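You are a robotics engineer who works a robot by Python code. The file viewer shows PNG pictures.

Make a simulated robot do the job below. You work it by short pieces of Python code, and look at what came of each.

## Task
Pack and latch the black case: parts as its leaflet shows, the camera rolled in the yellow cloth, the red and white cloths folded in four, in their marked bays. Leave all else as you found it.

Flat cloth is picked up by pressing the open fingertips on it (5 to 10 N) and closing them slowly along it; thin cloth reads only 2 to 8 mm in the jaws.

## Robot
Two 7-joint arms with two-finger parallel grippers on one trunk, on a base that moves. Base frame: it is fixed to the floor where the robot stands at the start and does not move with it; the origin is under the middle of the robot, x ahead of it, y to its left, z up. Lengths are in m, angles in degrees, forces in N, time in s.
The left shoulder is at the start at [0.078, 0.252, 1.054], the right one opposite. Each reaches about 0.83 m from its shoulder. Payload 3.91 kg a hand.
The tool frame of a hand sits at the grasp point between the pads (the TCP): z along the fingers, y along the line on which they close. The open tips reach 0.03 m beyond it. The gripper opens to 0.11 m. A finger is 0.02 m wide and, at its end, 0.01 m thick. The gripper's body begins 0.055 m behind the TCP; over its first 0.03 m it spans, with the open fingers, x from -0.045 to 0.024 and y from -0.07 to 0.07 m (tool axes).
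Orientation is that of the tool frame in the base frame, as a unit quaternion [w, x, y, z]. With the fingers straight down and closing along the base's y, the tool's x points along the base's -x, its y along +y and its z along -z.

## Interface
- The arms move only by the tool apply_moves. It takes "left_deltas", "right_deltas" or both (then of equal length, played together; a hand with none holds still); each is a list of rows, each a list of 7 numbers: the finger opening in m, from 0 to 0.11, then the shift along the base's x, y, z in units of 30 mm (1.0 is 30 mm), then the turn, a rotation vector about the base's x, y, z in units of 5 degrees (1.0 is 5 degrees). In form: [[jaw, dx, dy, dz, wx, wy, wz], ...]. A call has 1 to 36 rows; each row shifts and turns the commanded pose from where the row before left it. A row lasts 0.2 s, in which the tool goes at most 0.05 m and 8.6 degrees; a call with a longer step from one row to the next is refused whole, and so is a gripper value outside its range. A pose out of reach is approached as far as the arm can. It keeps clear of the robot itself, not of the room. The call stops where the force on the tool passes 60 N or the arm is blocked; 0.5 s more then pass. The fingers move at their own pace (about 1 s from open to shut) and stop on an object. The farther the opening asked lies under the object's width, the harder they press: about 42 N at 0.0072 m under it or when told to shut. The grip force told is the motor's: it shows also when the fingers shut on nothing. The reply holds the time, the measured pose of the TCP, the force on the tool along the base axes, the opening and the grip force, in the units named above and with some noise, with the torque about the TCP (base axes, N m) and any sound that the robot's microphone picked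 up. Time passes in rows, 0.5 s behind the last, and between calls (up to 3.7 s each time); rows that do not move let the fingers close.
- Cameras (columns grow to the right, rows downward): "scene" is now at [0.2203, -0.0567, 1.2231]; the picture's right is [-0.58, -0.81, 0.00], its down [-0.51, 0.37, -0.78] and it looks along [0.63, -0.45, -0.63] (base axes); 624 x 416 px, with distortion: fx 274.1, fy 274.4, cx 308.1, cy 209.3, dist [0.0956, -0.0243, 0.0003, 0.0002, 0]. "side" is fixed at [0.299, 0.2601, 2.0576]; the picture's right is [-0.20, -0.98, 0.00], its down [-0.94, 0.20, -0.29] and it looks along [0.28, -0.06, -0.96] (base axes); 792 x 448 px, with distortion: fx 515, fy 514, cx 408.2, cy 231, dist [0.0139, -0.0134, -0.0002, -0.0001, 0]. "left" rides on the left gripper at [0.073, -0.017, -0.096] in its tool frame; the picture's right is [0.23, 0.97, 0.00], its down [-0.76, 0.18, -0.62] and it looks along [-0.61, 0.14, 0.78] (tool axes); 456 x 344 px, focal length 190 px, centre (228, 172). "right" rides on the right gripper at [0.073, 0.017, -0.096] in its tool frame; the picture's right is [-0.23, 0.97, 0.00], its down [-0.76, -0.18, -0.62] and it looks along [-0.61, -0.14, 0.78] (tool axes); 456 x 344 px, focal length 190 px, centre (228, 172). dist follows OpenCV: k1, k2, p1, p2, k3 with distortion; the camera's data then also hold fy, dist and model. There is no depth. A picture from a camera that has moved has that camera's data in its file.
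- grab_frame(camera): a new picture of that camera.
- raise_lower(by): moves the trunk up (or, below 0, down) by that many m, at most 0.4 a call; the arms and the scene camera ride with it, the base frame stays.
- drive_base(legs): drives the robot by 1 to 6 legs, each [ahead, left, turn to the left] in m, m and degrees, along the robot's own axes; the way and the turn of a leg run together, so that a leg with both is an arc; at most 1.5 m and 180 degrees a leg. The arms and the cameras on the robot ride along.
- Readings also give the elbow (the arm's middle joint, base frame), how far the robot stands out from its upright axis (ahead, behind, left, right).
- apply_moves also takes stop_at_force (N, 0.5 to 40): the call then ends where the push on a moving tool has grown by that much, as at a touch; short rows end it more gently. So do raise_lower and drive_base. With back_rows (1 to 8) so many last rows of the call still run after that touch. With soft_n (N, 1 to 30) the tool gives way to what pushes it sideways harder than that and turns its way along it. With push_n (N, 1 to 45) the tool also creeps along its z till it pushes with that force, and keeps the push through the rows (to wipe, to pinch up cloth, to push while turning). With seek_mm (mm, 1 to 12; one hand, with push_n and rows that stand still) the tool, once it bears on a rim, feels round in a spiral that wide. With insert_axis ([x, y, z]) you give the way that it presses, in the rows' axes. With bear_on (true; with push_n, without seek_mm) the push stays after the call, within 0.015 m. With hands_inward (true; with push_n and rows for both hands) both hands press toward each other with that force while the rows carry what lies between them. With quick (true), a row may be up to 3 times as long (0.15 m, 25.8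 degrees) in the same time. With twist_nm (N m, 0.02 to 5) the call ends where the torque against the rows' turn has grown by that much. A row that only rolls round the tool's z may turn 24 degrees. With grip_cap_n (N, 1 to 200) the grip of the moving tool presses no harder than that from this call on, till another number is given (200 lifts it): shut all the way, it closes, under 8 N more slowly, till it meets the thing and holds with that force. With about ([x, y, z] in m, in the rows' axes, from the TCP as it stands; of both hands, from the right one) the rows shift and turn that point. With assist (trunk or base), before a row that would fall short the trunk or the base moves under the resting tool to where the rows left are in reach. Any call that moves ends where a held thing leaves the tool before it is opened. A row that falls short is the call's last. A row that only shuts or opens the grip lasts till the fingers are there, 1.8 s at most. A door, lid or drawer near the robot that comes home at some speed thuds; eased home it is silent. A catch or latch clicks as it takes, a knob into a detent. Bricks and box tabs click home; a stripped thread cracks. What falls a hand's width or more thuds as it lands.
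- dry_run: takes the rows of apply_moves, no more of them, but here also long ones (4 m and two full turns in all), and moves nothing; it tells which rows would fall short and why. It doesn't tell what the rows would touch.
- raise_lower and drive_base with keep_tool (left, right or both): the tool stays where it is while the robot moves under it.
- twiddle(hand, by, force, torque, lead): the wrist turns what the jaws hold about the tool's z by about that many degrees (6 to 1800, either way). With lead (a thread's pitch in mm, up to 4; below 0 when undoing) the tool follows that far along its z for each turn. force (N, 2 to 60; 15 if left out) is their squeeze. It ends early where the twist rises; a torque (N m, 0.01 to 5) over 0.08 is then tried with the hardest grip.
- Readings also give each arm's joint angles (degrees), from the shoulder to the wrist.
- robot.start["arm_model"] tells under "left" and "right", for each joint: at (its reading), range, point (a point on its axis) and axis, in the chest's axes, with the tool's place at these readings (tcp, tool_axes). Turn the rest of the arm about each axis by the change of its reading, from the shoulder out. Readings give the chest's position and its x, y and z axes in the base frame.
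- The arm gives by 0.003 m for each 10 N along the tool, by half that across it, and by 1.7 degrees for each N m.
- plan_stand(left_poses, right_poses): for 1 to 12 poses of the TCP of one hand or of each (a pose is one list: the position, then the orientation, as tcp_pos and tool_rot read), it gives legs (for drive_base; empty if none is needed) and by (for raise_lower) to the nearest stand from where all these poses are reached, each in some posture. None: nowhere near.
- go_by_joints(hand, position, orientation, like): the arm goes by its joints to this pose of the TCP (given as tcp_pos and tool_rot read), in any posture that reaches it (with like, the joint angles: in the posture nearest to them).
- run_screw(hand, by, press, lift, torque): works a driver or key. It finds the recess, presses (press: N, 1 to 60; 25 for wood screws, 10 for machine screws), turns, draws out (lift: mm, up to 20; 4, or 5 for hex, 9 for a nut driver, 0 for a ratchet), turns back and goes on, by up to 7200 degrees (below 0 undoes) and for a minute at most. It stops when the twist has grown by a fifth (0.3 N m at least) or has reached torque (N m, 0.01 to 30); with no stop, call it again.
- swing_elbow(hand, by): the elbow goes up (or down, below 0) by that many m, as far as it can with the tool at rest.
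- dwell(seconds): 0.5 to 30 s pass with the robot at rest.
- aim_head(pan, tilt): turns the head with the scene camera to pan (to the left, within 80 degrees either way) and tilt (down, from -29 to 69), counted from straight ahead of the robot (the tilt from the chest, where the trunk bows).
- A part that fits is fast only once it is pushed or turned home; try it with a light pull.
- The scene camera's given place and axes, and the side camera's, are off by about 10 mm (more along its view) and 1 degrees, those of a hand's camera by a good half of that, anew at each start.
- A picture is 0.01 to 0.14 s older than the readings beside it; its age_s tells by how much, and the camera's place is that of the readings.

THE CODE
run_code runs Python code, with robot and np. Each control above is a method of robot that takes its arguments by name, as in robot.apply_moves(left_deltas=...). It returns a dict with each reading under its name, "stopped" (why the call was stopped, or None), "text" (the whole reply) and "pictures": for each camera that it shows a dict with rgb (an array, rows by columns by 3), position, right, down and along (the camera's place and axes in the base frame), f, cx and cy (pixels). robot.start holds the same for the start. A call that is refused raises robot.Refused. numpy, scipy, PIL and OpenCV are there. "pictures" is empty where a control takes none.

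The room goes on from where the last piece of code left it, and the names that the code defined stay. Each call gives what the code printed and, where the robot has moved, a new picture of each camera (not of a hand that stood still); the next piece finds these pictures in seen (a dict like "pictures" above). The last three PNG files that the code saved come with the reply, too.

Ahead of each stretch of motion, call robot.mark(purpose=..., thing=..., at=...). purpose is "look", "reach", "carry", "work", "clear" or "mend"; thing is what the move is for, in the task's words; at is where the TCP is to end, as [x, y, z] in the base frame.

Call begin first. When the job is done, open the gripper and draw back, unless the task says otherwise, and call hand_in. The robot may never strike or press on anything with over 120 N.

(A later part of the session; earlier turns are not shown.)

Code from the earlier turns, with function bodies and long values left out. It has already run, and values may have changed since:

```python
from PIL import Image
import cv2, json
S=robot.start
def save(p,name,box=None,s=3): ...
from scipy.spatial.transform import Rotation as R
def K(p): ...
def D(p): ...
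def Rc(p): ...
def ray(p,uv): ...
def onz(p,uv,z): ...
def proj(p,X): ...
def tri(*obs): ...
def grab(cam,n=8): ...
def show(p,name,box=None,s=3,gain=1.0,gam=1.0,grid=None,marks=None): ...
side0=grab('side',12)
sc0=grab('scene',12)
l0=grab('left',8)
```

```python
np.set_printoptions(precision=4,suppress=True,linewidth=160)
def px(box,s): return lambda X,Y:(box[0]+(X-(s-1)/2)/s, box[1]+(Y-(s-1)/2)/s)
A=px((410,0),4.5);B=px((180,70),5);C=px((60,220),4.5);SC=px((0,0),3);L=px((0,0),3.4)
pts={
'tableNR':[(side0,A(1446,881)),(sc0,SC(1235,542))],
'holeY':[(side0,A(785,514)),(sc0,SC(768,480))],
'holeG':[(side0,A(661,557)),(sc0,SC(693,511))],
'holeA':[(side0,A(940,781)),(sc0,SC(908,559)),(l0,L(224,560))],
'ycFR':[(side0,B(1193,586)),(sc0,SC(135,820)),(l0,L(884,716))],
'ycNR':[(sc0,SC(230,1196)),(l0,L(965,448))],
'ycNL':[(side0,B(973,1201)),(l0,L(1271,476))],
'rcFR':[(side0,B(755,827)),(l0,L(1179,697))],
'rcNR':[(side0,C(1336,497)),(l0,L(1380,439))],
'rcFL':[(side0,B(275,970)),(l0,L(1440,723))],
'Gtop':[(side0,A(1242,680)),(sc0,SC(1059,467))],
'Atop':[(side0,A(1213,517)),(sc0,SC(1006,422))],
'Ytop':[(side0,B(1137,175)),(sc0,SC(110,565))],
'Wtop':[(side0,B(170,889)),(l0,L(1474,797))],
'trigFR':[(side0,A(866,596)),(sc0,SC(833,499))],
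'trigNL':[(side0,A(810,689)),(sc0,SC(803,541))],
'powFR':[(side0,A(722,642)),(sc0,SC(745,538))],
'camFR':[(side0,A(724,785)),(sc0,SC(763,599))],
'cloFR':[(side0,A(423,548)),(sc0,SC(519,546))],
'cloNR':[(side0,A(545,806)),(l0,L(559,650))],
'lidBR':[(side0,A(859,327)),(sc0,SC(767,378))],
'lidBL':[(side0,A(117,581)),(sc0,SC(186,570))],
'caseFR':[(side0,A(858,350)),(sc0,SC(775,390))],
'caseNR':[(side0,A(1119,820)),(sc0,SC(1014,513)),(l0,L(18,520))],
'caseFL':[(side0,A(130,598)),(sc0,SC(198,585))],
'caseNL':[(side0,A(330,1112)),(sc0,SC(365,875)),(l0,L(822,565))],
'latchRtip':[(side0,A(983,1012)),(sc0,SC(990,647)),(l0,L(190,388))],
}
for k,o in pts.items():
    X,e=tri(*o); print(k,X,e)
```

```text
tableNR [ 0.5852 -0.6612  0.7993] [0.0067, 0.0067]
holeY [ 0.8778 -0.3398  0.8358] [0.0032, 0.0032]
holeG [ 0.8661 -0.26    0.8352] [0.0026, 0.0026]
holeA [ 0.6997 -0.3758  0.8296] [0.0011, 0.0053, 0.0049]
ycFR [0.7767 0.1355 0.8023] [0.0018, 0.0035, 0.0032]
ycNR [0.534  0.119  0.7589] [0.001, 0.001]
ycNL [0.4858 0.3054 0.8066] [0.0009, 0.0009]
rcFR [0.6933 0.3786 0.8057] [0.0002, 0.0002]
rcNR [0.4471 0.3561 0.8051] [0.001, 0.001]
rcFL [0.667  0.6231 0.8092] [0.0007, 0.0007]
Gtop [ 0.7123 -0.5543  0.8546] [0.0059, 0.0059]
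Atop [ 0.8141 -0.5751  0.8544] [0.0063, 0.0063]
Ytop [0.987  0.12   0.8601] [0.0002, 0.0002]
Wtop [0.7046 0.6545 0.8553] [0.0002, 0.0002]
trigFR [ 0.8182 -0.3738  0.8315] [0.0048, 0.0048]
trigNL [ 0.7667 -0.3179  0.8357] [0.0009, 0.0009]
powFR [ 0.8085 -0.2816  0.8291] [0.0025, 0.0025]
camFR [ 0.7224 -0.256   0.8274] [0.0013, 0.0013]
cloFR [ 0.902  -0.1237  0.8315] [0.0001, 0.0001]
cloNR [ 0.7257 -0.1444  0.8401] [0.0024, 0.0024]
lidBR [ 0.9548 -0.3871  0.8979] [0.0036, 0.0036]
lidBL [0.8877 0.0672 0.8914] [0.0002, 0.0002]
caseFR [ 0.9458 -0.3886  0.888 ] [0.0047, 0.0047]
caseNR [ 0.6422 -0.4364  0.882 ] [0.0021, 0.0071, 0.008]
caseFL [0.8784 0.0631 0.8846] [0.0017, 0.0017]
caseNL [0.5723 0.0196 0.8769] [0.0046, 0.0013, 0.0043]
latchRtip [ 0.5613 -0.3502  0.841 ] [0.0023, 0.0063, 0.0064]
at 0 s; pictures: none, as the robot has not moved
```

```python
ZT=0.802
def P(name,uv,z=ZT,p=None):
    X=onz(p or side0,uv,z); print(name,X); return X
P('tNR',A(1446,881));P('tNL',C(280,930));P('t near mid',C(1415,503));P('t far1',B(283,168));P('t far2',A(0,211));P('t right',A(940,25))
print('yellow');[P('y',B(*u)) for u in [(1193,586),(808,710),(973,1201),(1368,1045)]]
print('red');[P('r',C(*u)) for u in [(1220,69),(787,199),(885,645),(1336,497)]]
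print('white');[P('w',C(*u)) for u in [(693,218),(249,393),(359,846),(824,652)]]
P('Ytop',B(1137,175),0.86);P('Rtop',B(710,279),0.85);P('Gtop',A(1242,680),0.855);P('Atop',A(1213,517),0.855);P('Wtop',B(170,889),0.855)
print('camera');[P('c',B(*u),0.835) for u in [(700,460),(978,407),(990,470),(712,525)]]
print('trigger');[P('t',B(*u),0.835) for u in [(631,705),(545,774),(590,825),(675,755)]]
print('power');[P('p',A(*u),0.84) for u in [(520,117),(677,152),(665,210),(505,177)]]
print('lid top left',P('lid',A(65,62),1.19))
print('leaflet',P('l',B(495,636)),P('l',C(260,150)))
g=cv2.cvtColor(side0['rgb'].astype(np.uint8),cv2.COLOR_RGB2BGR)
def ortho(p,z,xr,yr,res=0.001,ang=0,origin=(0,0)):
    xs=np.arange(xr[1],xr[0],-res);ys=np.arange(yr[1],yr[0],-res)
    Y,X=np.meshgrid(ys,xs);c,s=np.cos(np.radians(ang)),np.sin(np.radians(ang))
    W=np.stack([origin[0]+c*X-s*Y,origin[1]+s*X+c*Y,np.full_like(X,z)],-1).reshape(-1,3)
    Xc=(W-p['position'])@Rc(p).T; x=Xc[:,0]/Xc[:,2];y=Xc[:,1]/Xc[:,2];d=D(p);r2=x*x+y*y
    k=1+d[0]*r2+d[1]*r2**2+d[4]*r2**3
    xd=x*k+2*d[2]*x*y+d[3]*(r2+2*x*x);yd=y*k+d[2]*(r2+2*y*y)+2*d[3]*x*y
    u=xd*p['f']+p['cx'];v=yd*p.get('fy',p['f'])+p['cy'];bad=(Xc[:,2]<0.01)|(r2>3.2);u[bad]=-9
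    return cv2.remap(np.asarray(p['rgb'],np.float32),u.reshape(X.shape).astype(np.float32),v.reshape(X.shape).astype(np.float32),cv2.INTER_CUBIC)
def oshow(p,name,z,xr,yr,res=0.001,ang=0,origin=(0,0),gain=1.5,gam=0.85,step=0.05,marks=()):
    a=ortho(p,z,xr,yr,res,ang,origin);im=np.clip(255*np.clip(a*gain/255,0,1)**gam,0,255).astype(np.uint8).copy()
    for x in np.arange(np.ceil(xr[0]/step)*step,xr[1],step):
        v=int(round((xr[1]-x)/res));cv2.putText(im,'%.3f'%x,(2,v+4),0,0.4,(255,255,0),1)
        for y in np.arange(np.ceil(yr[0]/step)*step,yr[1],step):
            u=int(round((yr[1]-y)/res));cv2.circle(im,(u,v),1,(0,255,255),-1)
    for y in np.arange(np.ceil(yr[0]/step)*step,yr[1],step):
        u=int(round((yr[1]-y)/res));cv2.putText(im,'%.2f'%y,(u-16,12),0,0.38,(255,255,0),1)
    for m in marks:
        cv2.drawMarker(im,(int(round((yr[1]-m[1])/res)),int(round((xr[1]-m[0])/res))),(255,0,255),cv2.MARKER_CROSS,11,1)
    Image.fromarray(im).save(name)
oshow(side0,'a.png',ZT,(0.2,1.4),(-0.75,1.1),0.0012)
```

```text
tNR [ 0.589  -0.6536  0.802 ]
tNL [0.3424 0.9174 0.802 ]
t near mid [0.4347 0.3157 0.802 ]
t far1 [1.1194 0.5709 0.802 ]
t far2 [1.2008 0.0684 0.802 ]
t right [ 1.2137 -0.5564  0.802 ]
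yellow
y [0.7777 0.1339 0.802 ]
y [0.7511 0.3421 0.802 ]
y [0.4856 0.3057 0.802 ]
y [0.5216 0.1    0.802 ]
red
r [0.6947 0.3786 0.802 ]
r [0.6693 0.6253 0.802 ]
r [0.4193 0.6012 0.802 ]
r [0.4465 0.3564 0.802 ]
white
w [0.6691 0.6772 0.802 ]
w [0.6211 0.9206 0.802 ]
w [0.3749 0.876  0.802 ]
w [0.4223 0.6328 0.802 ]
Ytop [0.987  0.1202 0.86  ]
Rtop [0.9782 0.3491 0.85  ]
Gtop [ 0.7147 -0.5482  0.855 ]
Atop [ 0.8161 -0.5682  0.855 ]
Wtop [0.7045 0.6546 0.855 ]
camera
c [0.885  0.3716 0.835 ]
c [0.8853 0.2256 0.835 ]
c [0.8491 0.2262 0.835 ]
c [0.8479 0.3712 0.835 ]
trigger
t [0.7598 0.4262 0.835 ]
t [0.7326 0.4734 0.835 ]
t [0.7018 0.4553 0.835 ]
t [0.7293 0.4087 0.835 ]
power
p [ 1.1742 -0.2556  0.84  ]
p [ 1.1296 -0.3435  0.84  ]
p [ 1.0909 -0.3244  0.84  ]
p [ 1.1339 -0.2349  0.84  ]
lid [0.9921 0.0834 1.19  ]
lid top left [0.9921 0.0834 1.19  ]
l [0.8241 0.4941 0.802 ]
l [0.7569 0.9086 0.802 ]
leaflet [0.8241 0.4941 0.802 ] [0.7569 0.9086 0.802 ]
at 0 s; pictures: a.png
```

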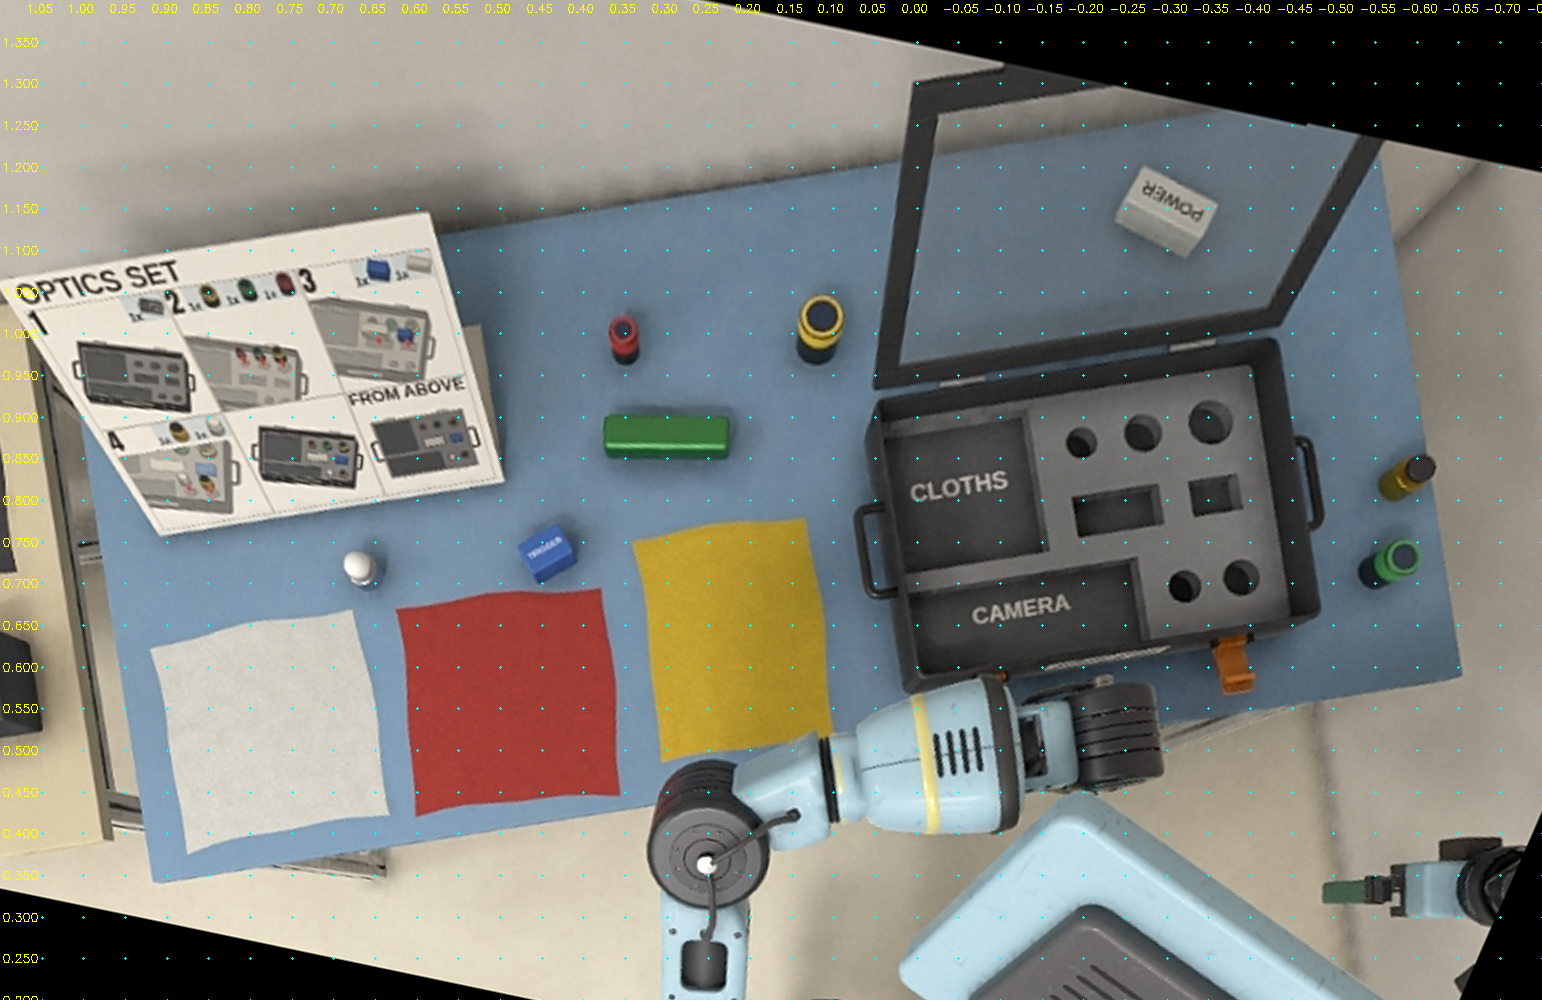

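```python
ANG=8.9
cA,sA=np.cos(np.radians(ANG)),np.sin(np.radians(ANG))
RT=np.array([[cA,-sA,0],[sA,cA,0],[0,0,1]])
def toT(X): return RT.T@np.array(X,float)
def toB(X): return RT@np.array(X,float)
for uv in [(345,245),(380,267),(440,312),(525,365)]:
    X=onz(sc0,uv,0);print('floor/wall',X,toT(X))
for uv in [(671,222),(695,268),(735,335),(638,35),(660,3)]:
    X=onz(side0,uv,0);print('side floor/wall',X,toT(X))
X=onz(sc0,SC(1080,982),0);print('leg',X,toT(X))
X=onz(side0,C(830,790),0);print('leg L',X,toT(X))
for k,o in pts.items():
    X,e=tri(*o); print(k,toT(X))
show(side0,'a.png',None,2,gain=1.8,gam=0.8,grid=50)
show(sc0,'b.png',None,2.4,gain=1.6,gam=0.8,grid=50)
r0=grab('right',8);show(r0,'c.png',None,3,gain=1.6,gam=0.8,grid=50)
```

```text
floor/wall [ 1.0355 -0.9163  0.    ] [ 0.8813 -1.0655  0.    ]
floor/wall [ 0.7979 -0.9634  0.    ] [ 0.6393 -1.0752  0.    ]
floor/wall [ 0.4536 -0.9935  0.    ] [ 0.2944 -1.0517  0.    ]
floor/wall [ 0.1329 -1.0657  0.    ] [-0.0335 -1.0734  0.    ]
side floor/wall [ 0.7133 -0.948   0.    ] [ 0.558  -1.0469  0.    ]
side floor/wall [ 0.5066 -0.9753  0.    ] [ 0.3496 -1.0419  0.    ]
side floor/wall [ 0.2203 -1.0319  0.    ] [ 0.058  -1.0536  0.    ]
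side floor/wall [ 1.619  -1.1143  0.    ] [ 1.4271 -1.3513  0.    ]
side floor/wall [ 1.7692 -1.276   0.    ] [ 1.5504 -1.5343  0.    ]
leg [ 0.6148 -0.6291  0.    ] [ 0.5101 -0.7167  0.    ]
leg L [0.3873 0.8786 0.    ] [0.5185 0.8081 0.    ]
tableNR [ 0.4759 -0.7438  0.7993]
holeY [ 0.8146 -0.4715  0.8358]
holeG [ 0.8155 -0.3909  0.8352]
holeA [ 0.6331 -0.4795  0.8296]
ycFR [0.7883 0.0137 0.8023]
ycNR [0.546  0.0349 0.7589]
ycNL [0.5272 0.2266 0.8066]
rcFR [0.7435 0.2668 0.8057]
rcNR [0.4968 0.2826 0.8051]
rcFL [0.7554 0.5124 0.8092]
Gtop [ 0.618  -0.6578  0.8546]
Atop [ 0.7153 -0.6942  0.8544]
Ytop [ 0.9937 -0.0342  0.8601]
Wtop [0.7973 0.5376 0.8553]
trigFR [ 0.7505 -0.4959  0.8315]
trigNL [ 0.7083 -0.4327  0.8357]
powFR [ 0.7552 -0.4033  0.8291]
camFR [ 0.6741 -0.3647  0.8274]
cloFR [ 0.872  -0.2617  0.8315]
cloNR [ 0.6946 -0.2549  0.8401]
lidBR [ 0.8834 -0.5301  0.8979]
lidBL [ 0.8874 -0.071   0.8914]
caseFR [ 0.8743 -0.5302  0.888 ]
caseNR [ 0.5669 -0.5305  0.882 ]
caseFL [ 0.8775 -0.0736  0.8846]
caseNL [ 0.5684 -0.0692  0.8769]
latchRtip [ 0.5004 -0.4328  0.841 ]
at 0 s; pictures: a.png, b.png, c.png
```

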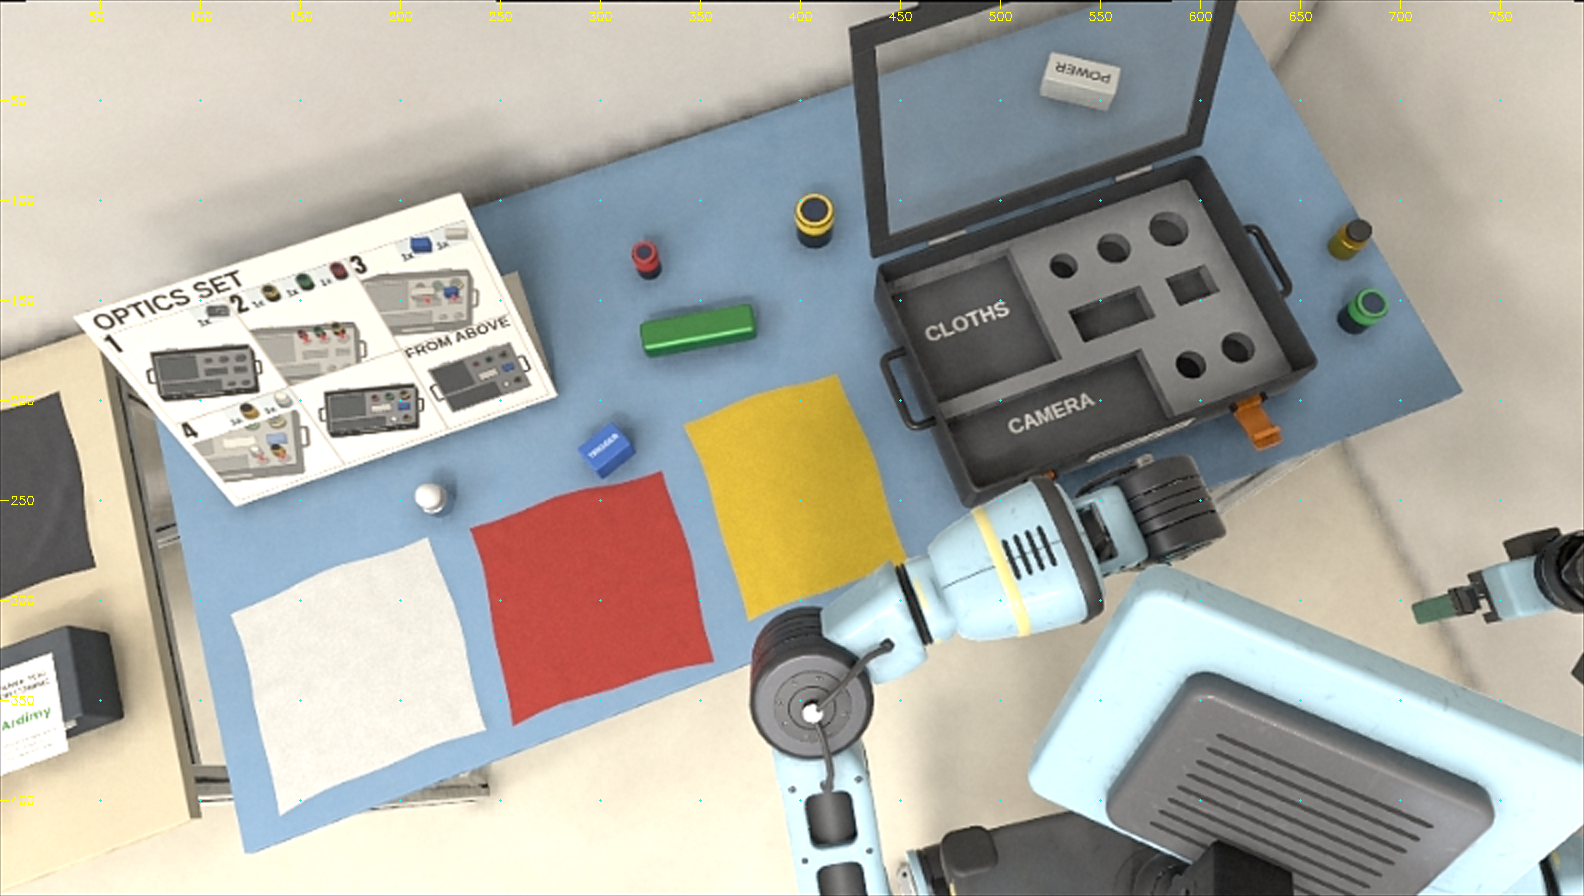

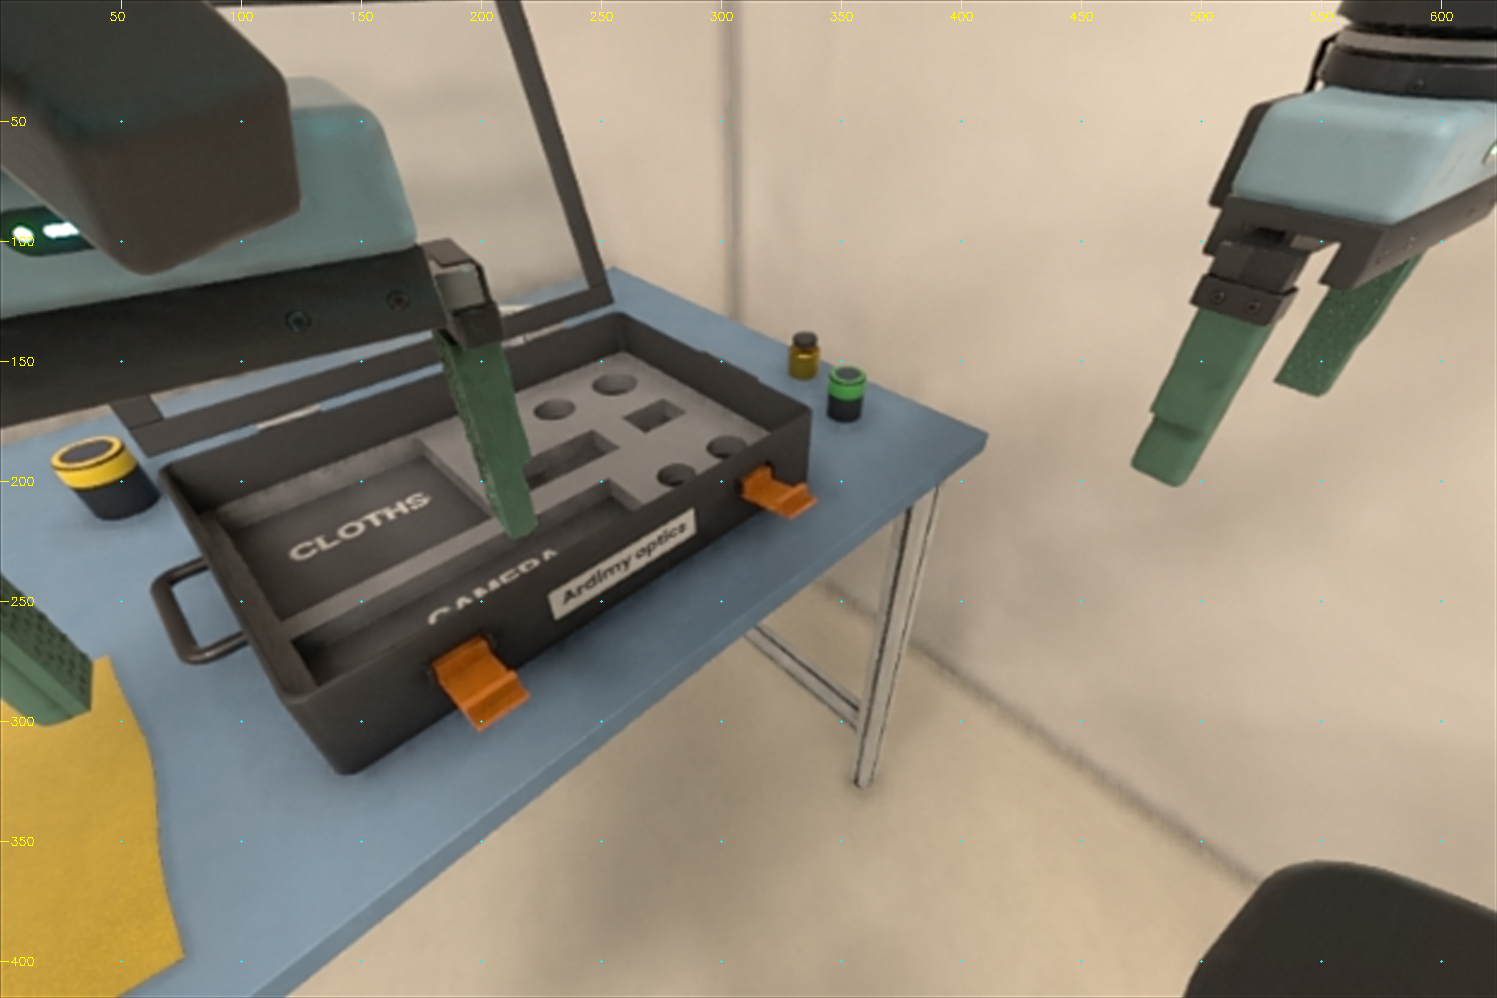

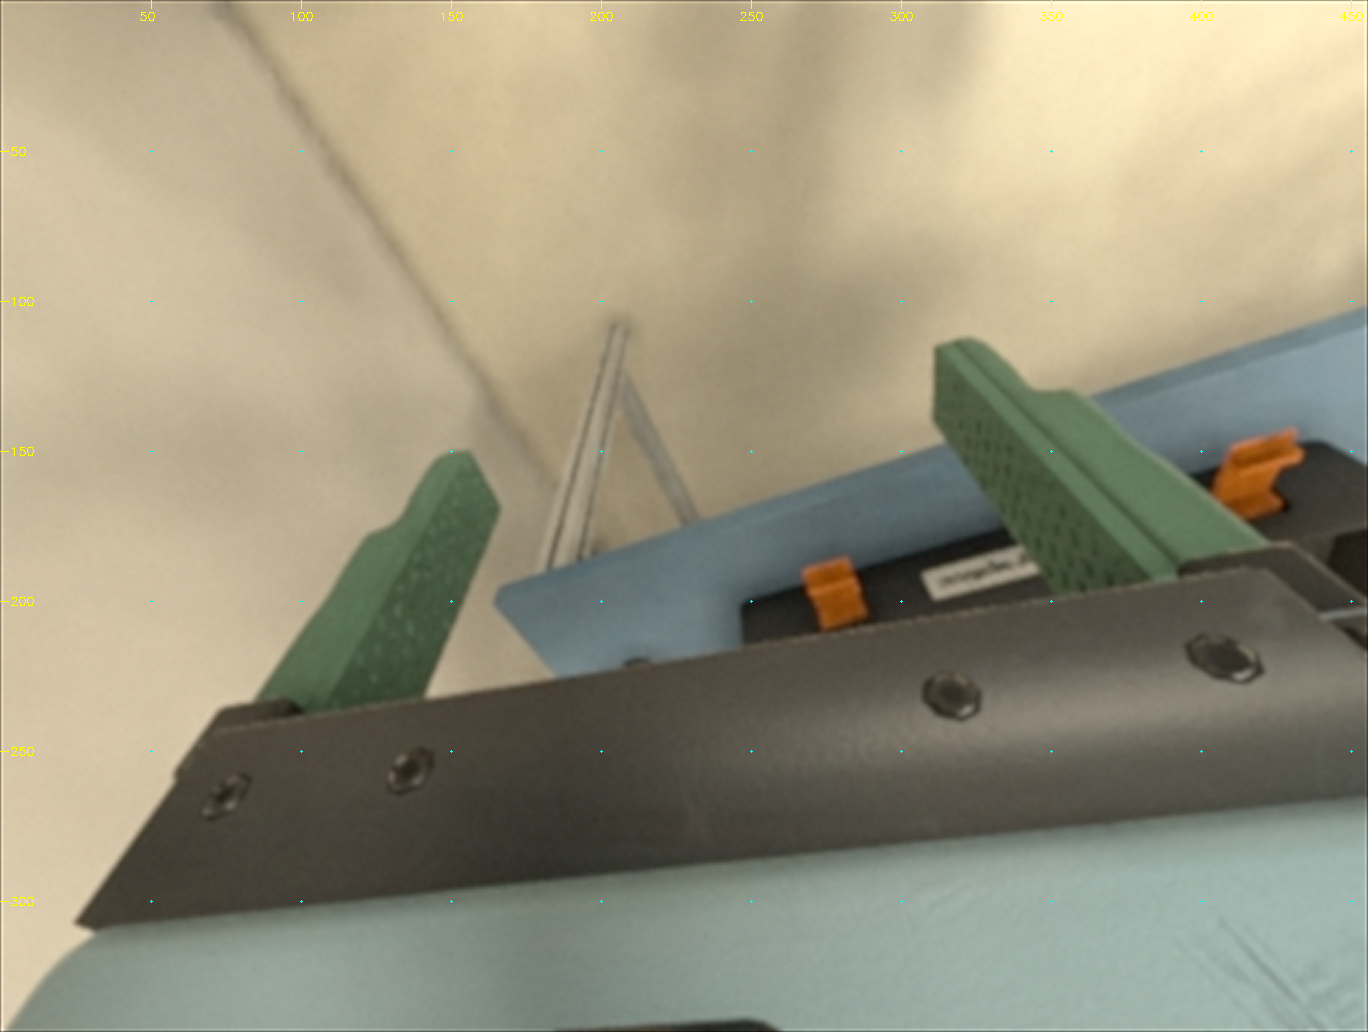

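```python
import time
AM=S['arm_model']
def q2R(q): return R.from_quat([q[1],q[2],q[3],q[0]]).as_matrix()
def R2q(M):
    x=R.from_matrix(M).as_quat(); return [float(x[3]),float(x[0]),float(x[1]),float(x[2])]
def fk(h,q):
    m=AM[h];P_=np.array(m['point'],float);Ax=np.array(m['axis'],float);Ax/=np.linalg.norm(Ax,axis=1)[:,None]
    Rr=np.eye(3);t=np.zeros(3);ps=[];axs=[]
    for i in range(7):
        p=Rr@P_[i]+t;a=Rr@Ax[i];ps.append(p);axs.append(a)
        Ri=R.from_rotvec(a*np.radians(q[i]-m['at'][i])).as_matrix()
        Rr=Ri@Rr;t=Ri@(t-p)+p
    return Rr@np.array(m['tcp'])+t, Rr@np.array(m['tool_axes']).T, np.array(ps),np.array(axs)
for h in('left','right'):
    p,M,ps,ax=fk(h,[0]*7);print(h,p,'\n',M,'\n',ps,'\n',ax)
def Rtool(yaw=0,pitch=0,roll=0):
    # yaw about z in table frame; pitch>0: fingers point ahead (hand leans back); roll>0: fingers point to the left
    M0=np.array([[-1,0,0],[0,1,0],[0,0,-1.]])
    return RT@R.from_euler('z',yaw,degrees=True).as_matrix()@R.from_euler('y',-pitch,degrees=True).as_matrix()@R.from_euler('x',roll,degrees=True).as_matrix()@M0
def pose(uvz,M): return [float(x) for x in toB(uvz)]+R2q(M)
def ask(**k):
    r=robot.plan_stand(**k);print(r['text']);return r
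r=ask(left_poses=[pose([0.99,-0.034,0.87],Rtool())]);print(r)
r=ask(right_poses=[pose([1.07,-0.46,0.86],Rtool(54,40))])
r=ask(right_poses=[pose([0.815,-0.39,0.87],Rtool())])
r=ask(left_poses=[pose([1.15,0.1,0.87],Rtool())])
r=ask(left_poses=[pose([1.05,0.1,0.87],Rtool())])
for uv in [(470,400),(500,350),(460,420),(500,400)]:
    print(onz(side0,uv,0),onz(side0,uv,0.3),onz(side0,uv,0.8))
for uv in [(495,415),(520,365),(624,383)]:
    print(onz(sc0,uv,0),onz(sc0,uv,0.3),onz(sc0,uv,1.0))
```

```text
left [ 0.02    0.2521 -0.83  ] 
 [[-1.     -0.0001 -0.0001]
 [-0.      1.      0.    ]
 [ 0.0001 -0.     -1.    ]] 
 [[ 0.02    0.182   0.    ]
 [ 0.02    0.252   0.    ]
 [ 0.02    0.252  -0.0998]
 [ 0.05    0.252  -0.3329]
 [ 0.0201  0.252  -0.4311]
 [ 0.02    0.2521 -0.64  ]
 [ 0.02    0.2521 -0.695 ]] 
 [[ 0.     -1.      0.    ]
 [ 1.      0.     -0.    ]
 [-0.      0.      1.    ]
 [-0.     -1.      0.    ]
 [ 0.0001 -0.0001  1.    ]
 [-0.     -1.     -0.    ]
 [ 0.0001 -0.      1.    ]]
right [ 0.0198 -0.2521 -0.83  ] 
 [[-1.     -0.0001  0.    ]
 [-0.      1.     -0.0001]
 [-0.     -0.0001 -1.    ]] 
 [[ 0.02   -0.182   0.    ]
 [ 0.02   -0.252   0.    ]
 [ 0.02   -0.252  -0.0999]
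 [ 0.0499 -0.2521 -0.3328]
 [ 0.0198 -0.2521 -0.4311]
 [ 0.0198 -0.252  -0.64  ]
 [ 0.0198 -0.2521 -0.695 ]] 
 [[ 0.     -1.      0.    ]
 [-1.      0.     -0.    ]
 [-0.     -0.0001 -1.    ]
 [-0.0001 -1.      0.0001]
 [-0.     -0.0001 -1.    ]
 [-0.     -1.      0.0001]
 [ 0.     -0.0001 -1.    ]]
legs: [[0.375, -0.075, 0.0], [0.0, 0.0, -15.0]]
by: 0.0
{'stopped': None, 'text': 'legs: [[0.375, -0.075, 0.0], [0.0, 0.0, -15.0]]\nby: 0.0', 'legs': [[0.375, -0.075, 0.0], [0.0, 0.0, -15.0]], 'by': 0.0, 'pictures': {}}
legs: [[0.375, -0.15, 0.0], [0.0, 0.0, 30.0]]
by: 0.0
legs: [[0.3, 0.0, 0.0]]
by: 0.0
legs: [[0.45, 0.0, 0.0], [0.0, 0.0, -30.0]]
by: 0.1
legs: [[0.375, -0.075, 0.0], [0.0, 0.0, -15.0]]
by: 0.0
[0.1949 0.0424 0.    ] [0.2101 0.0741 0.3   ] [0.2354 0.127  0.8   ]
[ 0.3512 -0.1161  0.    ] [ 0.3436 -0.0613  0.3   ] [0.3309 0.0302 0.8   ]
[0.1332 0.0961 0.    ] [0.1574 0.12   0.3   ] [0.1977 0.1598 0.8   ]
[ 0.1718 -0.069   0.    ] [ 0.1904 -0.021   0.3   ] [0.2213 0.059  0.8   ]
[ 0.1162 -0.7997  0.    ] [ 0.1417 -0.6174  0.3   ] [ 0.2013 -0.1922  1.    ]
[ 0.1437 -1.0494  0.    ] [ 0.1625 -0.8059  0.3   ] [ 0.2063 -0.2378  1.    ]
[-0.099  -1.3006  0.    ] [-0.0207 -0.9955  0.3   ] [ 0.1621 -0.2836  1.    ]
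at 0 s; pictures: scene, side
```

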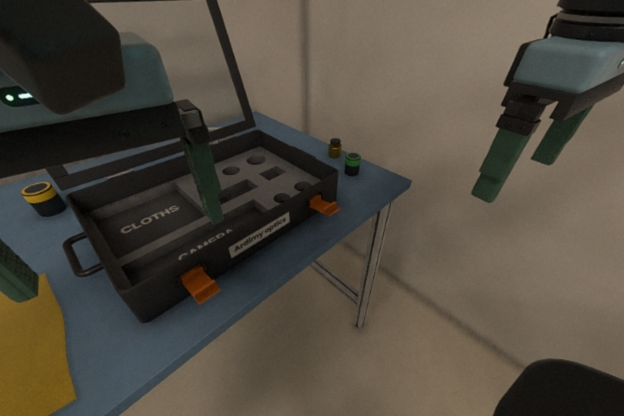

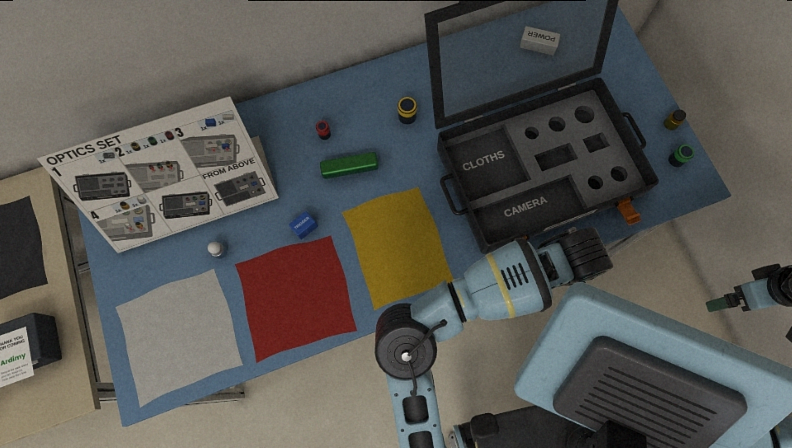

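```python
def standT(r,base=(0.0001,-0.0013,-0.3)):
    if r.get('legs') is None: return None
    x,y,h=base
    for a,l,t in r['legs']:
        hh=np.radians(h+t/2); x+=a*np.cos(hh)-l*np.sin(hh); y+=a*np.sin(hh)+l*np.cos(hh); h+=t
    u=toT([x,y,0]); return round(u[0],3),round(u[1],3),round(h-ANG,1),r['by']
for uu in (1.1,1.15,1.2,1.25,1.3,1.5):
    t=time.time();r=robot.plan_stand(left_poses=[pose([uu,0.1,0.87],Rtool())]);print(uu,r['text'].replace('\n',' '),standT(r),round(time.time()-t,1))
for uu in (0.85,0.9,0.95,1.0,1.05,1.1):
    r=robot.plan_stand(left_poses=[pose([uu,0.35,0.87],Rtool())],right_poses=[pose([uu,-0.15,0.87],Rtool())]);print(uu,r['text'].replace('\n',' '),standT(r))
r=robot.dry_run(left_deltas=[[0.11,5,0,-5,0,0,0]]);print(r)
```

```text
1.1 legs: [[0.45, 0.0, 0.0], [0.0, 0.0, -15.0]] by: 0.1 (np.float64(0.444), np.float64(-0.073), -24.2, 0.1) 0.2
1.15 legs: [[0.45, 0.0, 0.0], [0.0, 0.0, -30.0]] by: 0.1 (np.float64(0.444), np.float64(-0.073), -39.2, 0.1) 0.2
1.2 legs: [[0.45, 0.0, 0.0], [0.0, 0.0, -30.0]] by: 0.1 (np.float64(0.444), np.float64(-0.073), -39.2, 0.1) 0.2
1.25 legs: [[0.45, 0.0, 0.0], [0.0, 0.0, -30.0]] by: 0.1 (np.float64(0.444), np.float64(-0.073), -39.2, 0.1) 0.2
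1.3 legs: None by: None None 0.2
1.5 legs: None by: None None 0.2
0.85 legs: [[0.3, 0.075, 0.0]] by: 0.0 (np.float64(0.308), np.float64(0.025), -9.2, 0.0)
0.9 legs: [[0.375, 0.075, 0.0]] by: 0.0 (np.float64(0.382), np.float64(0.013), -9.2, 0.0)
0.95 legs: [[0.375, 0.225, 0.0]] by: 0.0 (np.float64(0.406), np.float64(0.161), -9.2, 0.0)
1.0 legs: [[0.45, 0.225, 0.0]] by: 0.1 (np.float64(0.48), np.float64(0.149), -9.2, 0.1)
1.05 legs: [[0.45, 0.225, 0.0]] by: 0.1 (np.float64(0.48), np.float64(0.149), -9.2, 0.1)
1.1 legs: [[0.45, 0.225, 0.0]] by: 0.1 (np.float64(0.48), np.float64(0.149), -9.2, 0.1)
{'stopped': None, 'text': 'every row is in reach', 'every row is in reach': '', 'pictures': {}}
at 0 s; pictures: scene, side
```

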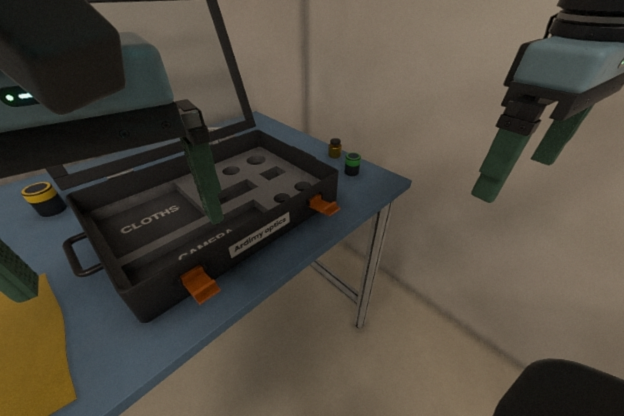

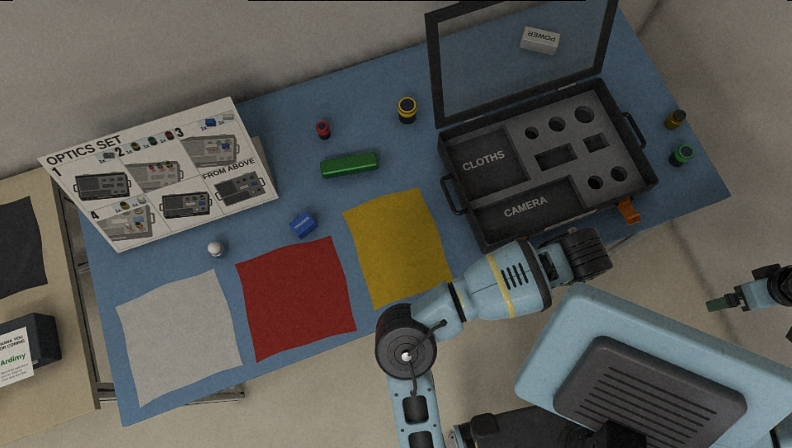

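```python
robot.mark(purpose="look",thing="room between robot and table",at=S['left_tcp_pos'])
r=robot.aim_head(pan=0,tilt=69);print(r['text'])
sc1=grab('scene',6);print({a:b for a,b in sc1.items() if a not in('rgb','r')})
show(sc1,'a.png',None,2.4,gain=1.6,gam=0.8,grid=50)
```

```text
clock: 1.2
left_tcp_pos: [0.4302, -0.0448, 1.0919]
left_tool_rot: [0.001, -0.002, 1.0, -0.002]
left_ft_force: [0.0, -0.1, 0.1]
left_ft_torque: [0.02, -0.01, 0.0]
left_opening: 0.1101
left_grip_force: 0.1
left_joint angles: [152.9, 5.1, -86.4, 84.8, 119.6, -98.1, 83.0]
left_elbow: [0.3661, 0.2519, 1.223]
right_tcp_pos: [0.3201, -0.4032, 1.0725]
right_tool_rot: [-0.004, -0.002, 1.0, 0.0]
right_ft_force: [0.1, 0.0, 0.0]
right_ft_torque: [0.0, 0.02, 0.0]
right_opening: 0.1101
right_grip_force: 0.1
right_joint angles: [52.4, 116.3, 6.8, 123.9, 126.7, -97.7, 33.1]
right_elbow: [0.0562, -0.549, 1.206]
trunk travel left (down, up): [-0.316, 0.198]
robot x, y, heading: [0.0001, -0.0013, -0.3]
stands out: [0.48, 0.31, 0.32, 0.63]
chest position: [0.0614, 0.0, 1.0645]
chest axes: [[0.841, 0.0, -0.541], [0.0, 1.0, 0.0], [0.541, 0.0, 0.841]]
head pan, tilt: [-18.6, 53.2]
cut short: leg 1
{'position': array([ 0.2197, -0.0265,  1.2007]), 'right': array([-0.3188, -0.9478,  0.    ]), 'down': array([-0.7591,  0.2553, -0.5988]), 'along': array([ 0.5676, -0.1909, -0.8009]), 'f': 274.1, 'cx': 308.1, 'cy': 209.3, 'fy': 274.4, 'dist': array([ 0.0956, -0.0243,  0.0003,  0.0002,  0.    ]), 'model': 'radial', 'age_s': 0.031}
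at 1 s; pictures: scene, side, a.png
```

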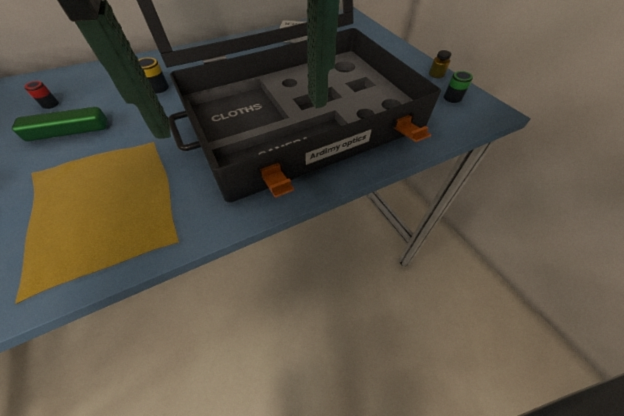

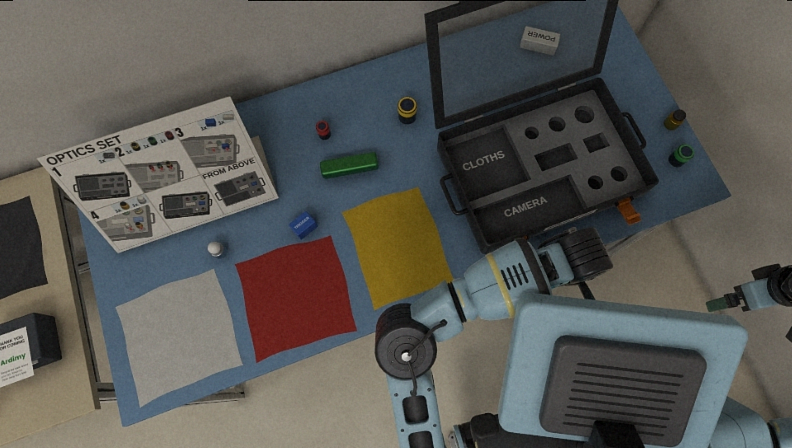

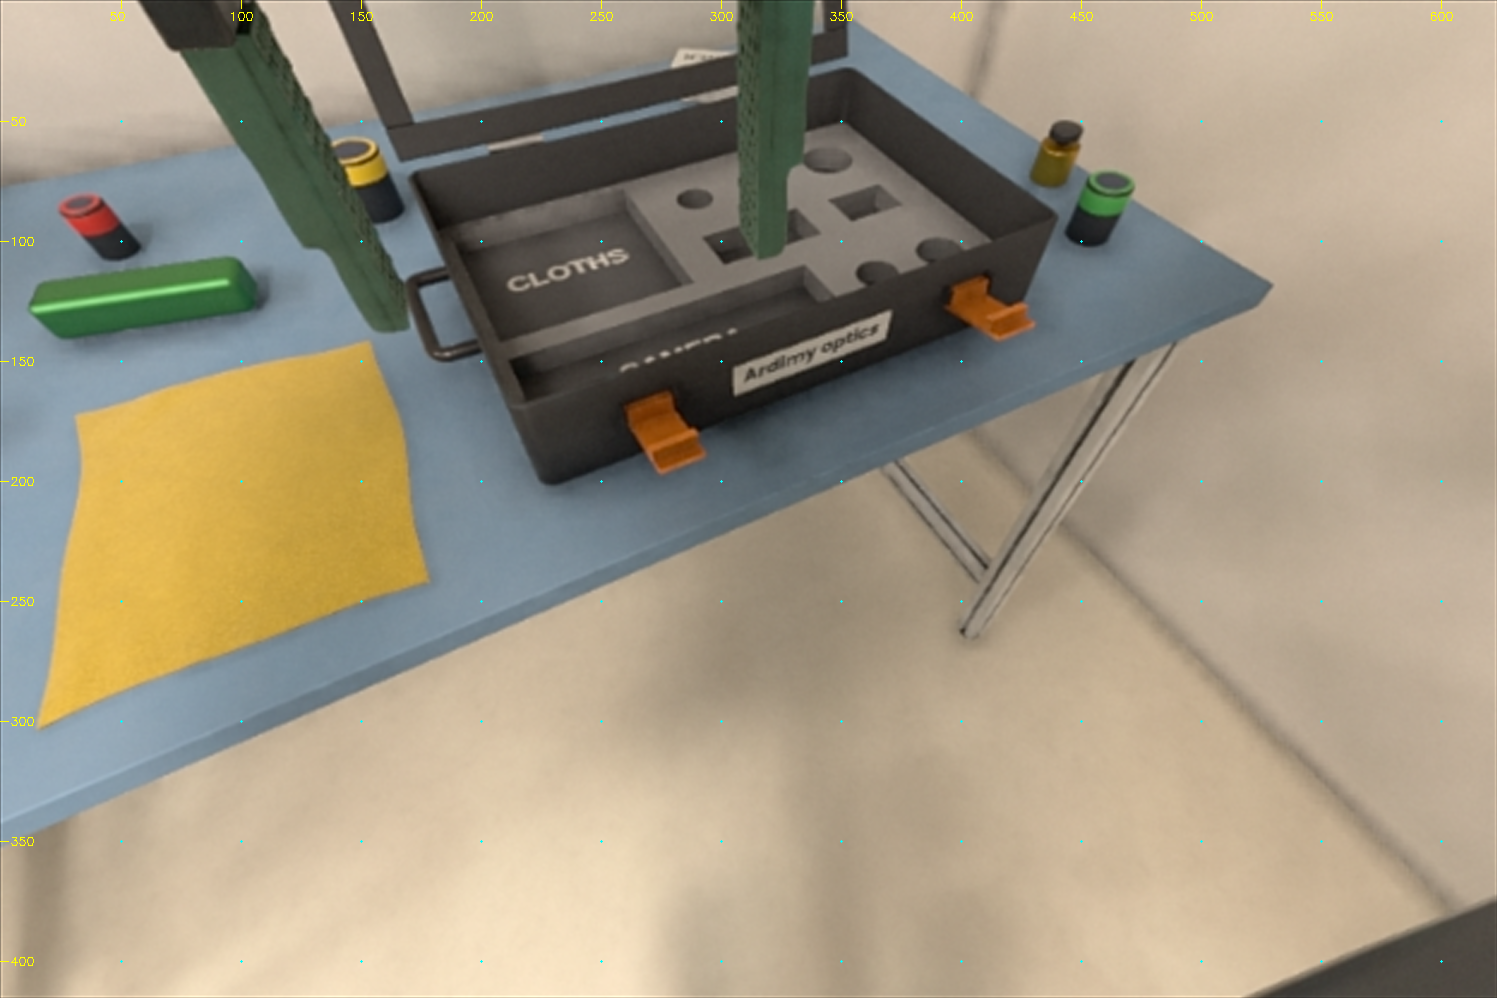

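```python
from scipy.optimize import least_squares
from scipy.spatial.transform import Slerp
st=dict(r)
def upd(r):
    global st
    if 'left_tcp_pos' in r or 'right_tcp_pos' in r: st={**st,**r}
    return r
def tcp(h): return np.array(st[h+'_tcp_pos'],float),q2R(st[h+'_tool_rot'])
def chest(): return np.array(st['chest position'],float),np.array(st['chest axes'],float).T
def brief(r=None,hs=('left','right')):
    r=r or st
    print('t',r.get('clock'),'stopped:',r.get('stopped'))
    for h in hs:
        p,M=tcp(h);print(' ',h,'T',toT(p),'z',RT.T@M[:,2],'y',RT.T@M[:,1],'F',RT.T@np.array(st[h+'_ft_force']),'open',st[h+'_opening'],'grip',st[h+'_grip_force'],'\n     q',st[h+'_joint angles'],'elbowT',toT(st[h+'_elbow']))
    b=st['robot x, y, heading'];print('  baseT',toT([b[0],b[1],0])[:2],round(b[2]-ANG,2),'chestT',toT(st['chest position']),'head',st['head pan, tilt'])
    known=('clock','left_','right_','trunk travel','robot x','stands out','chest ','head pan')
    for l in r.get('text','').split('\n'):
        if not l.startswith(known): print('  >>',l)
# fast kinematics (zero-pose screw axes)
Z0={h:fk(h,[0]*7) for h in('left','right')}
def rotm(a,t):
    c,s=np.cos(t),np.sin(t);x,y,z=a;C=1-c
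    return np.array([[c+x*x*C,x*y*C-z*s,x*z*C+y*s],[y*x*C+z*s,c+y*y*C,y*z*C-x*s],[z*x*C-y*s,z*y*C+x*s,c+z*z*C]])
def fkw(h,q,ch):
    p0,M0,P_,Ax=Z0[h];t,Rr=ch;t=t.copy();ps=np.zeros((7,3));axs=np.zeros((7,3))
    for i in range(7):
        p=Rr@P_[i]+t;a=Rr@Ax[i];ps[i]=p;axs[i]=a
        Ri=rotm(a/np.linalg.norm(a),np.radians(q[i]));Rr=Ri@Rr;t=Ri@(t-p)+p
    return Rr@p0+t,Rr@M0,ps,axs
LIM=np.array(AM['left']['range'],float)
def ikstep(h,q,p,M,ch,n=30,center=0.0):
    q=np.array(q,float)
    for it in range(n):
        pp,MM,ps,ax=fkw(h,q,ch)
        e=np.r_[p-pp,0.3*R.from_matrix(M@MM.T).as_rotvec()]
        if np.linalg.norm(e)<2e-4 and (it>3 or center==0):break
        J=np.vstack([np.cross(ax,pp-ps).T,0.3*ax.T])
        W=np.ones(7)
        for k in range(2):
            Jw=J*W;Jp=Jw.T@np.linalg.inv(Jw@Jw.T+1e-4*np.eye(6));dq=Jp@e*W
            if center:
                x=(q-LIM.mean(1))/(np.diff(LIM,axis=1)[:,0]/2);g=-center*x**5
                dq=dq+(np.eye(7)-Jp@Jw)@(g*W)*(it<4)
            bad=((q+np.degrees(dq)<LIM[:,0]+2)&(dq<0))|((q+np.degrees(dq)>LIM[:,1]-2)&(dq>0))
            if not bad.any():break
            W=W*(~bad)
        dq=dq*min(1,0.3/max(1e-9,np.abs(dq).max()))
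        q=np.clip(q+np.degrees(dq),LIM[:,0]+2,LIM[:,1]-2)
    pp,MM,ps,ax=fkw(h,q,ch)
    return q,np.linalg.norm(p-pp)+0.3*np.linalg.norm(R.from_matrix(M@MM.T).as_rotvec()),ps
for h in('left','right'):
    p,M,ps,ax=fkw(h,st[h+'_joint angles'],chest());print(h,p,tcp(h)[0],ps[3],ps[5])
SC1=px((0,0),2.4)
for k,o in {'Rtop':[(side0,B(710,279)),(sc1,SC1(82,204))],'Ytop':[(side0,B(1137,175)),(sc1,SC1(354,150))],'Gtop':[(side0,A(1242,680)),(sc1,SC1(1111,181))],
 'holeR':[(side0,A(548,598)),(sc1,SC1(695,199))],'holeW':[(side0,A(834,820)),(sc1,SC1(876,272))],
 'ycFL':[(side0,B(808,710)),(sc1,SC1(76,415))],'ycNL':[(side0,B(973,1201)),(sc1,SC1(38,729))],'ycFR':[(side0,B(1193,586)),(sc1,SC1(371,341))],
 'powTL':[(side0,A(520,117)),(sc1,SC1(679,48))]}.items():
    X,e=tri(*o);print(k,toT(X),e)
oshow(side0,'a.png',0.833,(0.53,0.92),(-0.58,-0.02),0.0004,ANG,gain=2.2,gam=0.8,step=0.02)
show(sc1,'b.png',(0,40,180,160),8,gain=1.6,gam=0.8,grid=10)
show(sc1,'c.png',(370,30,500,160),8,gain=2,gam=0.8,grid=10)
```

```text
left [ 0.4299 -0.0451  1.092 ] [ 0.4302 -0.0448  1.0919] [0.3663 0.2517 1.2231] [ 0.4297 -0.0445  1.282 ]
right [ 0.3202 -0.403   1.0724] [ 0.3201 -0.4032  1.0725] [ 0.0556 -0.5487  1.2056] [ 0.3218 -0.4032  1.2624]
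Rtop [1.0206 0.1929 0.8503] [0.0008, 0.0008]
Ytop [ 0.991  -0.0358  0.8666] [0.0031, 0.0031]
Gtop [ 0.6138 -0.6522  0.8644] [0.0081, 0.0081]
holeR [ 0.8121 -0.3166  0.8412] [0.0038, 0.0038]
holeW [ 0.6281 -0.4103  0.84  ] [0.0043, 0.0043]
ycFL [0.7941 0.2227 0.8025] [0.0012, 0.0012]
ycNL [0.5244 0.2294 0.8   ] [0.0038, 0.0038]
ycFR [0.7889 0.0117 0.8027] [0.0003, 0.0003]
powTL [ 1.1111 -0.4339  0.8539] [0.0066, 0.0066]
at 1 s; pictures: a.png, b.png, c.png
```

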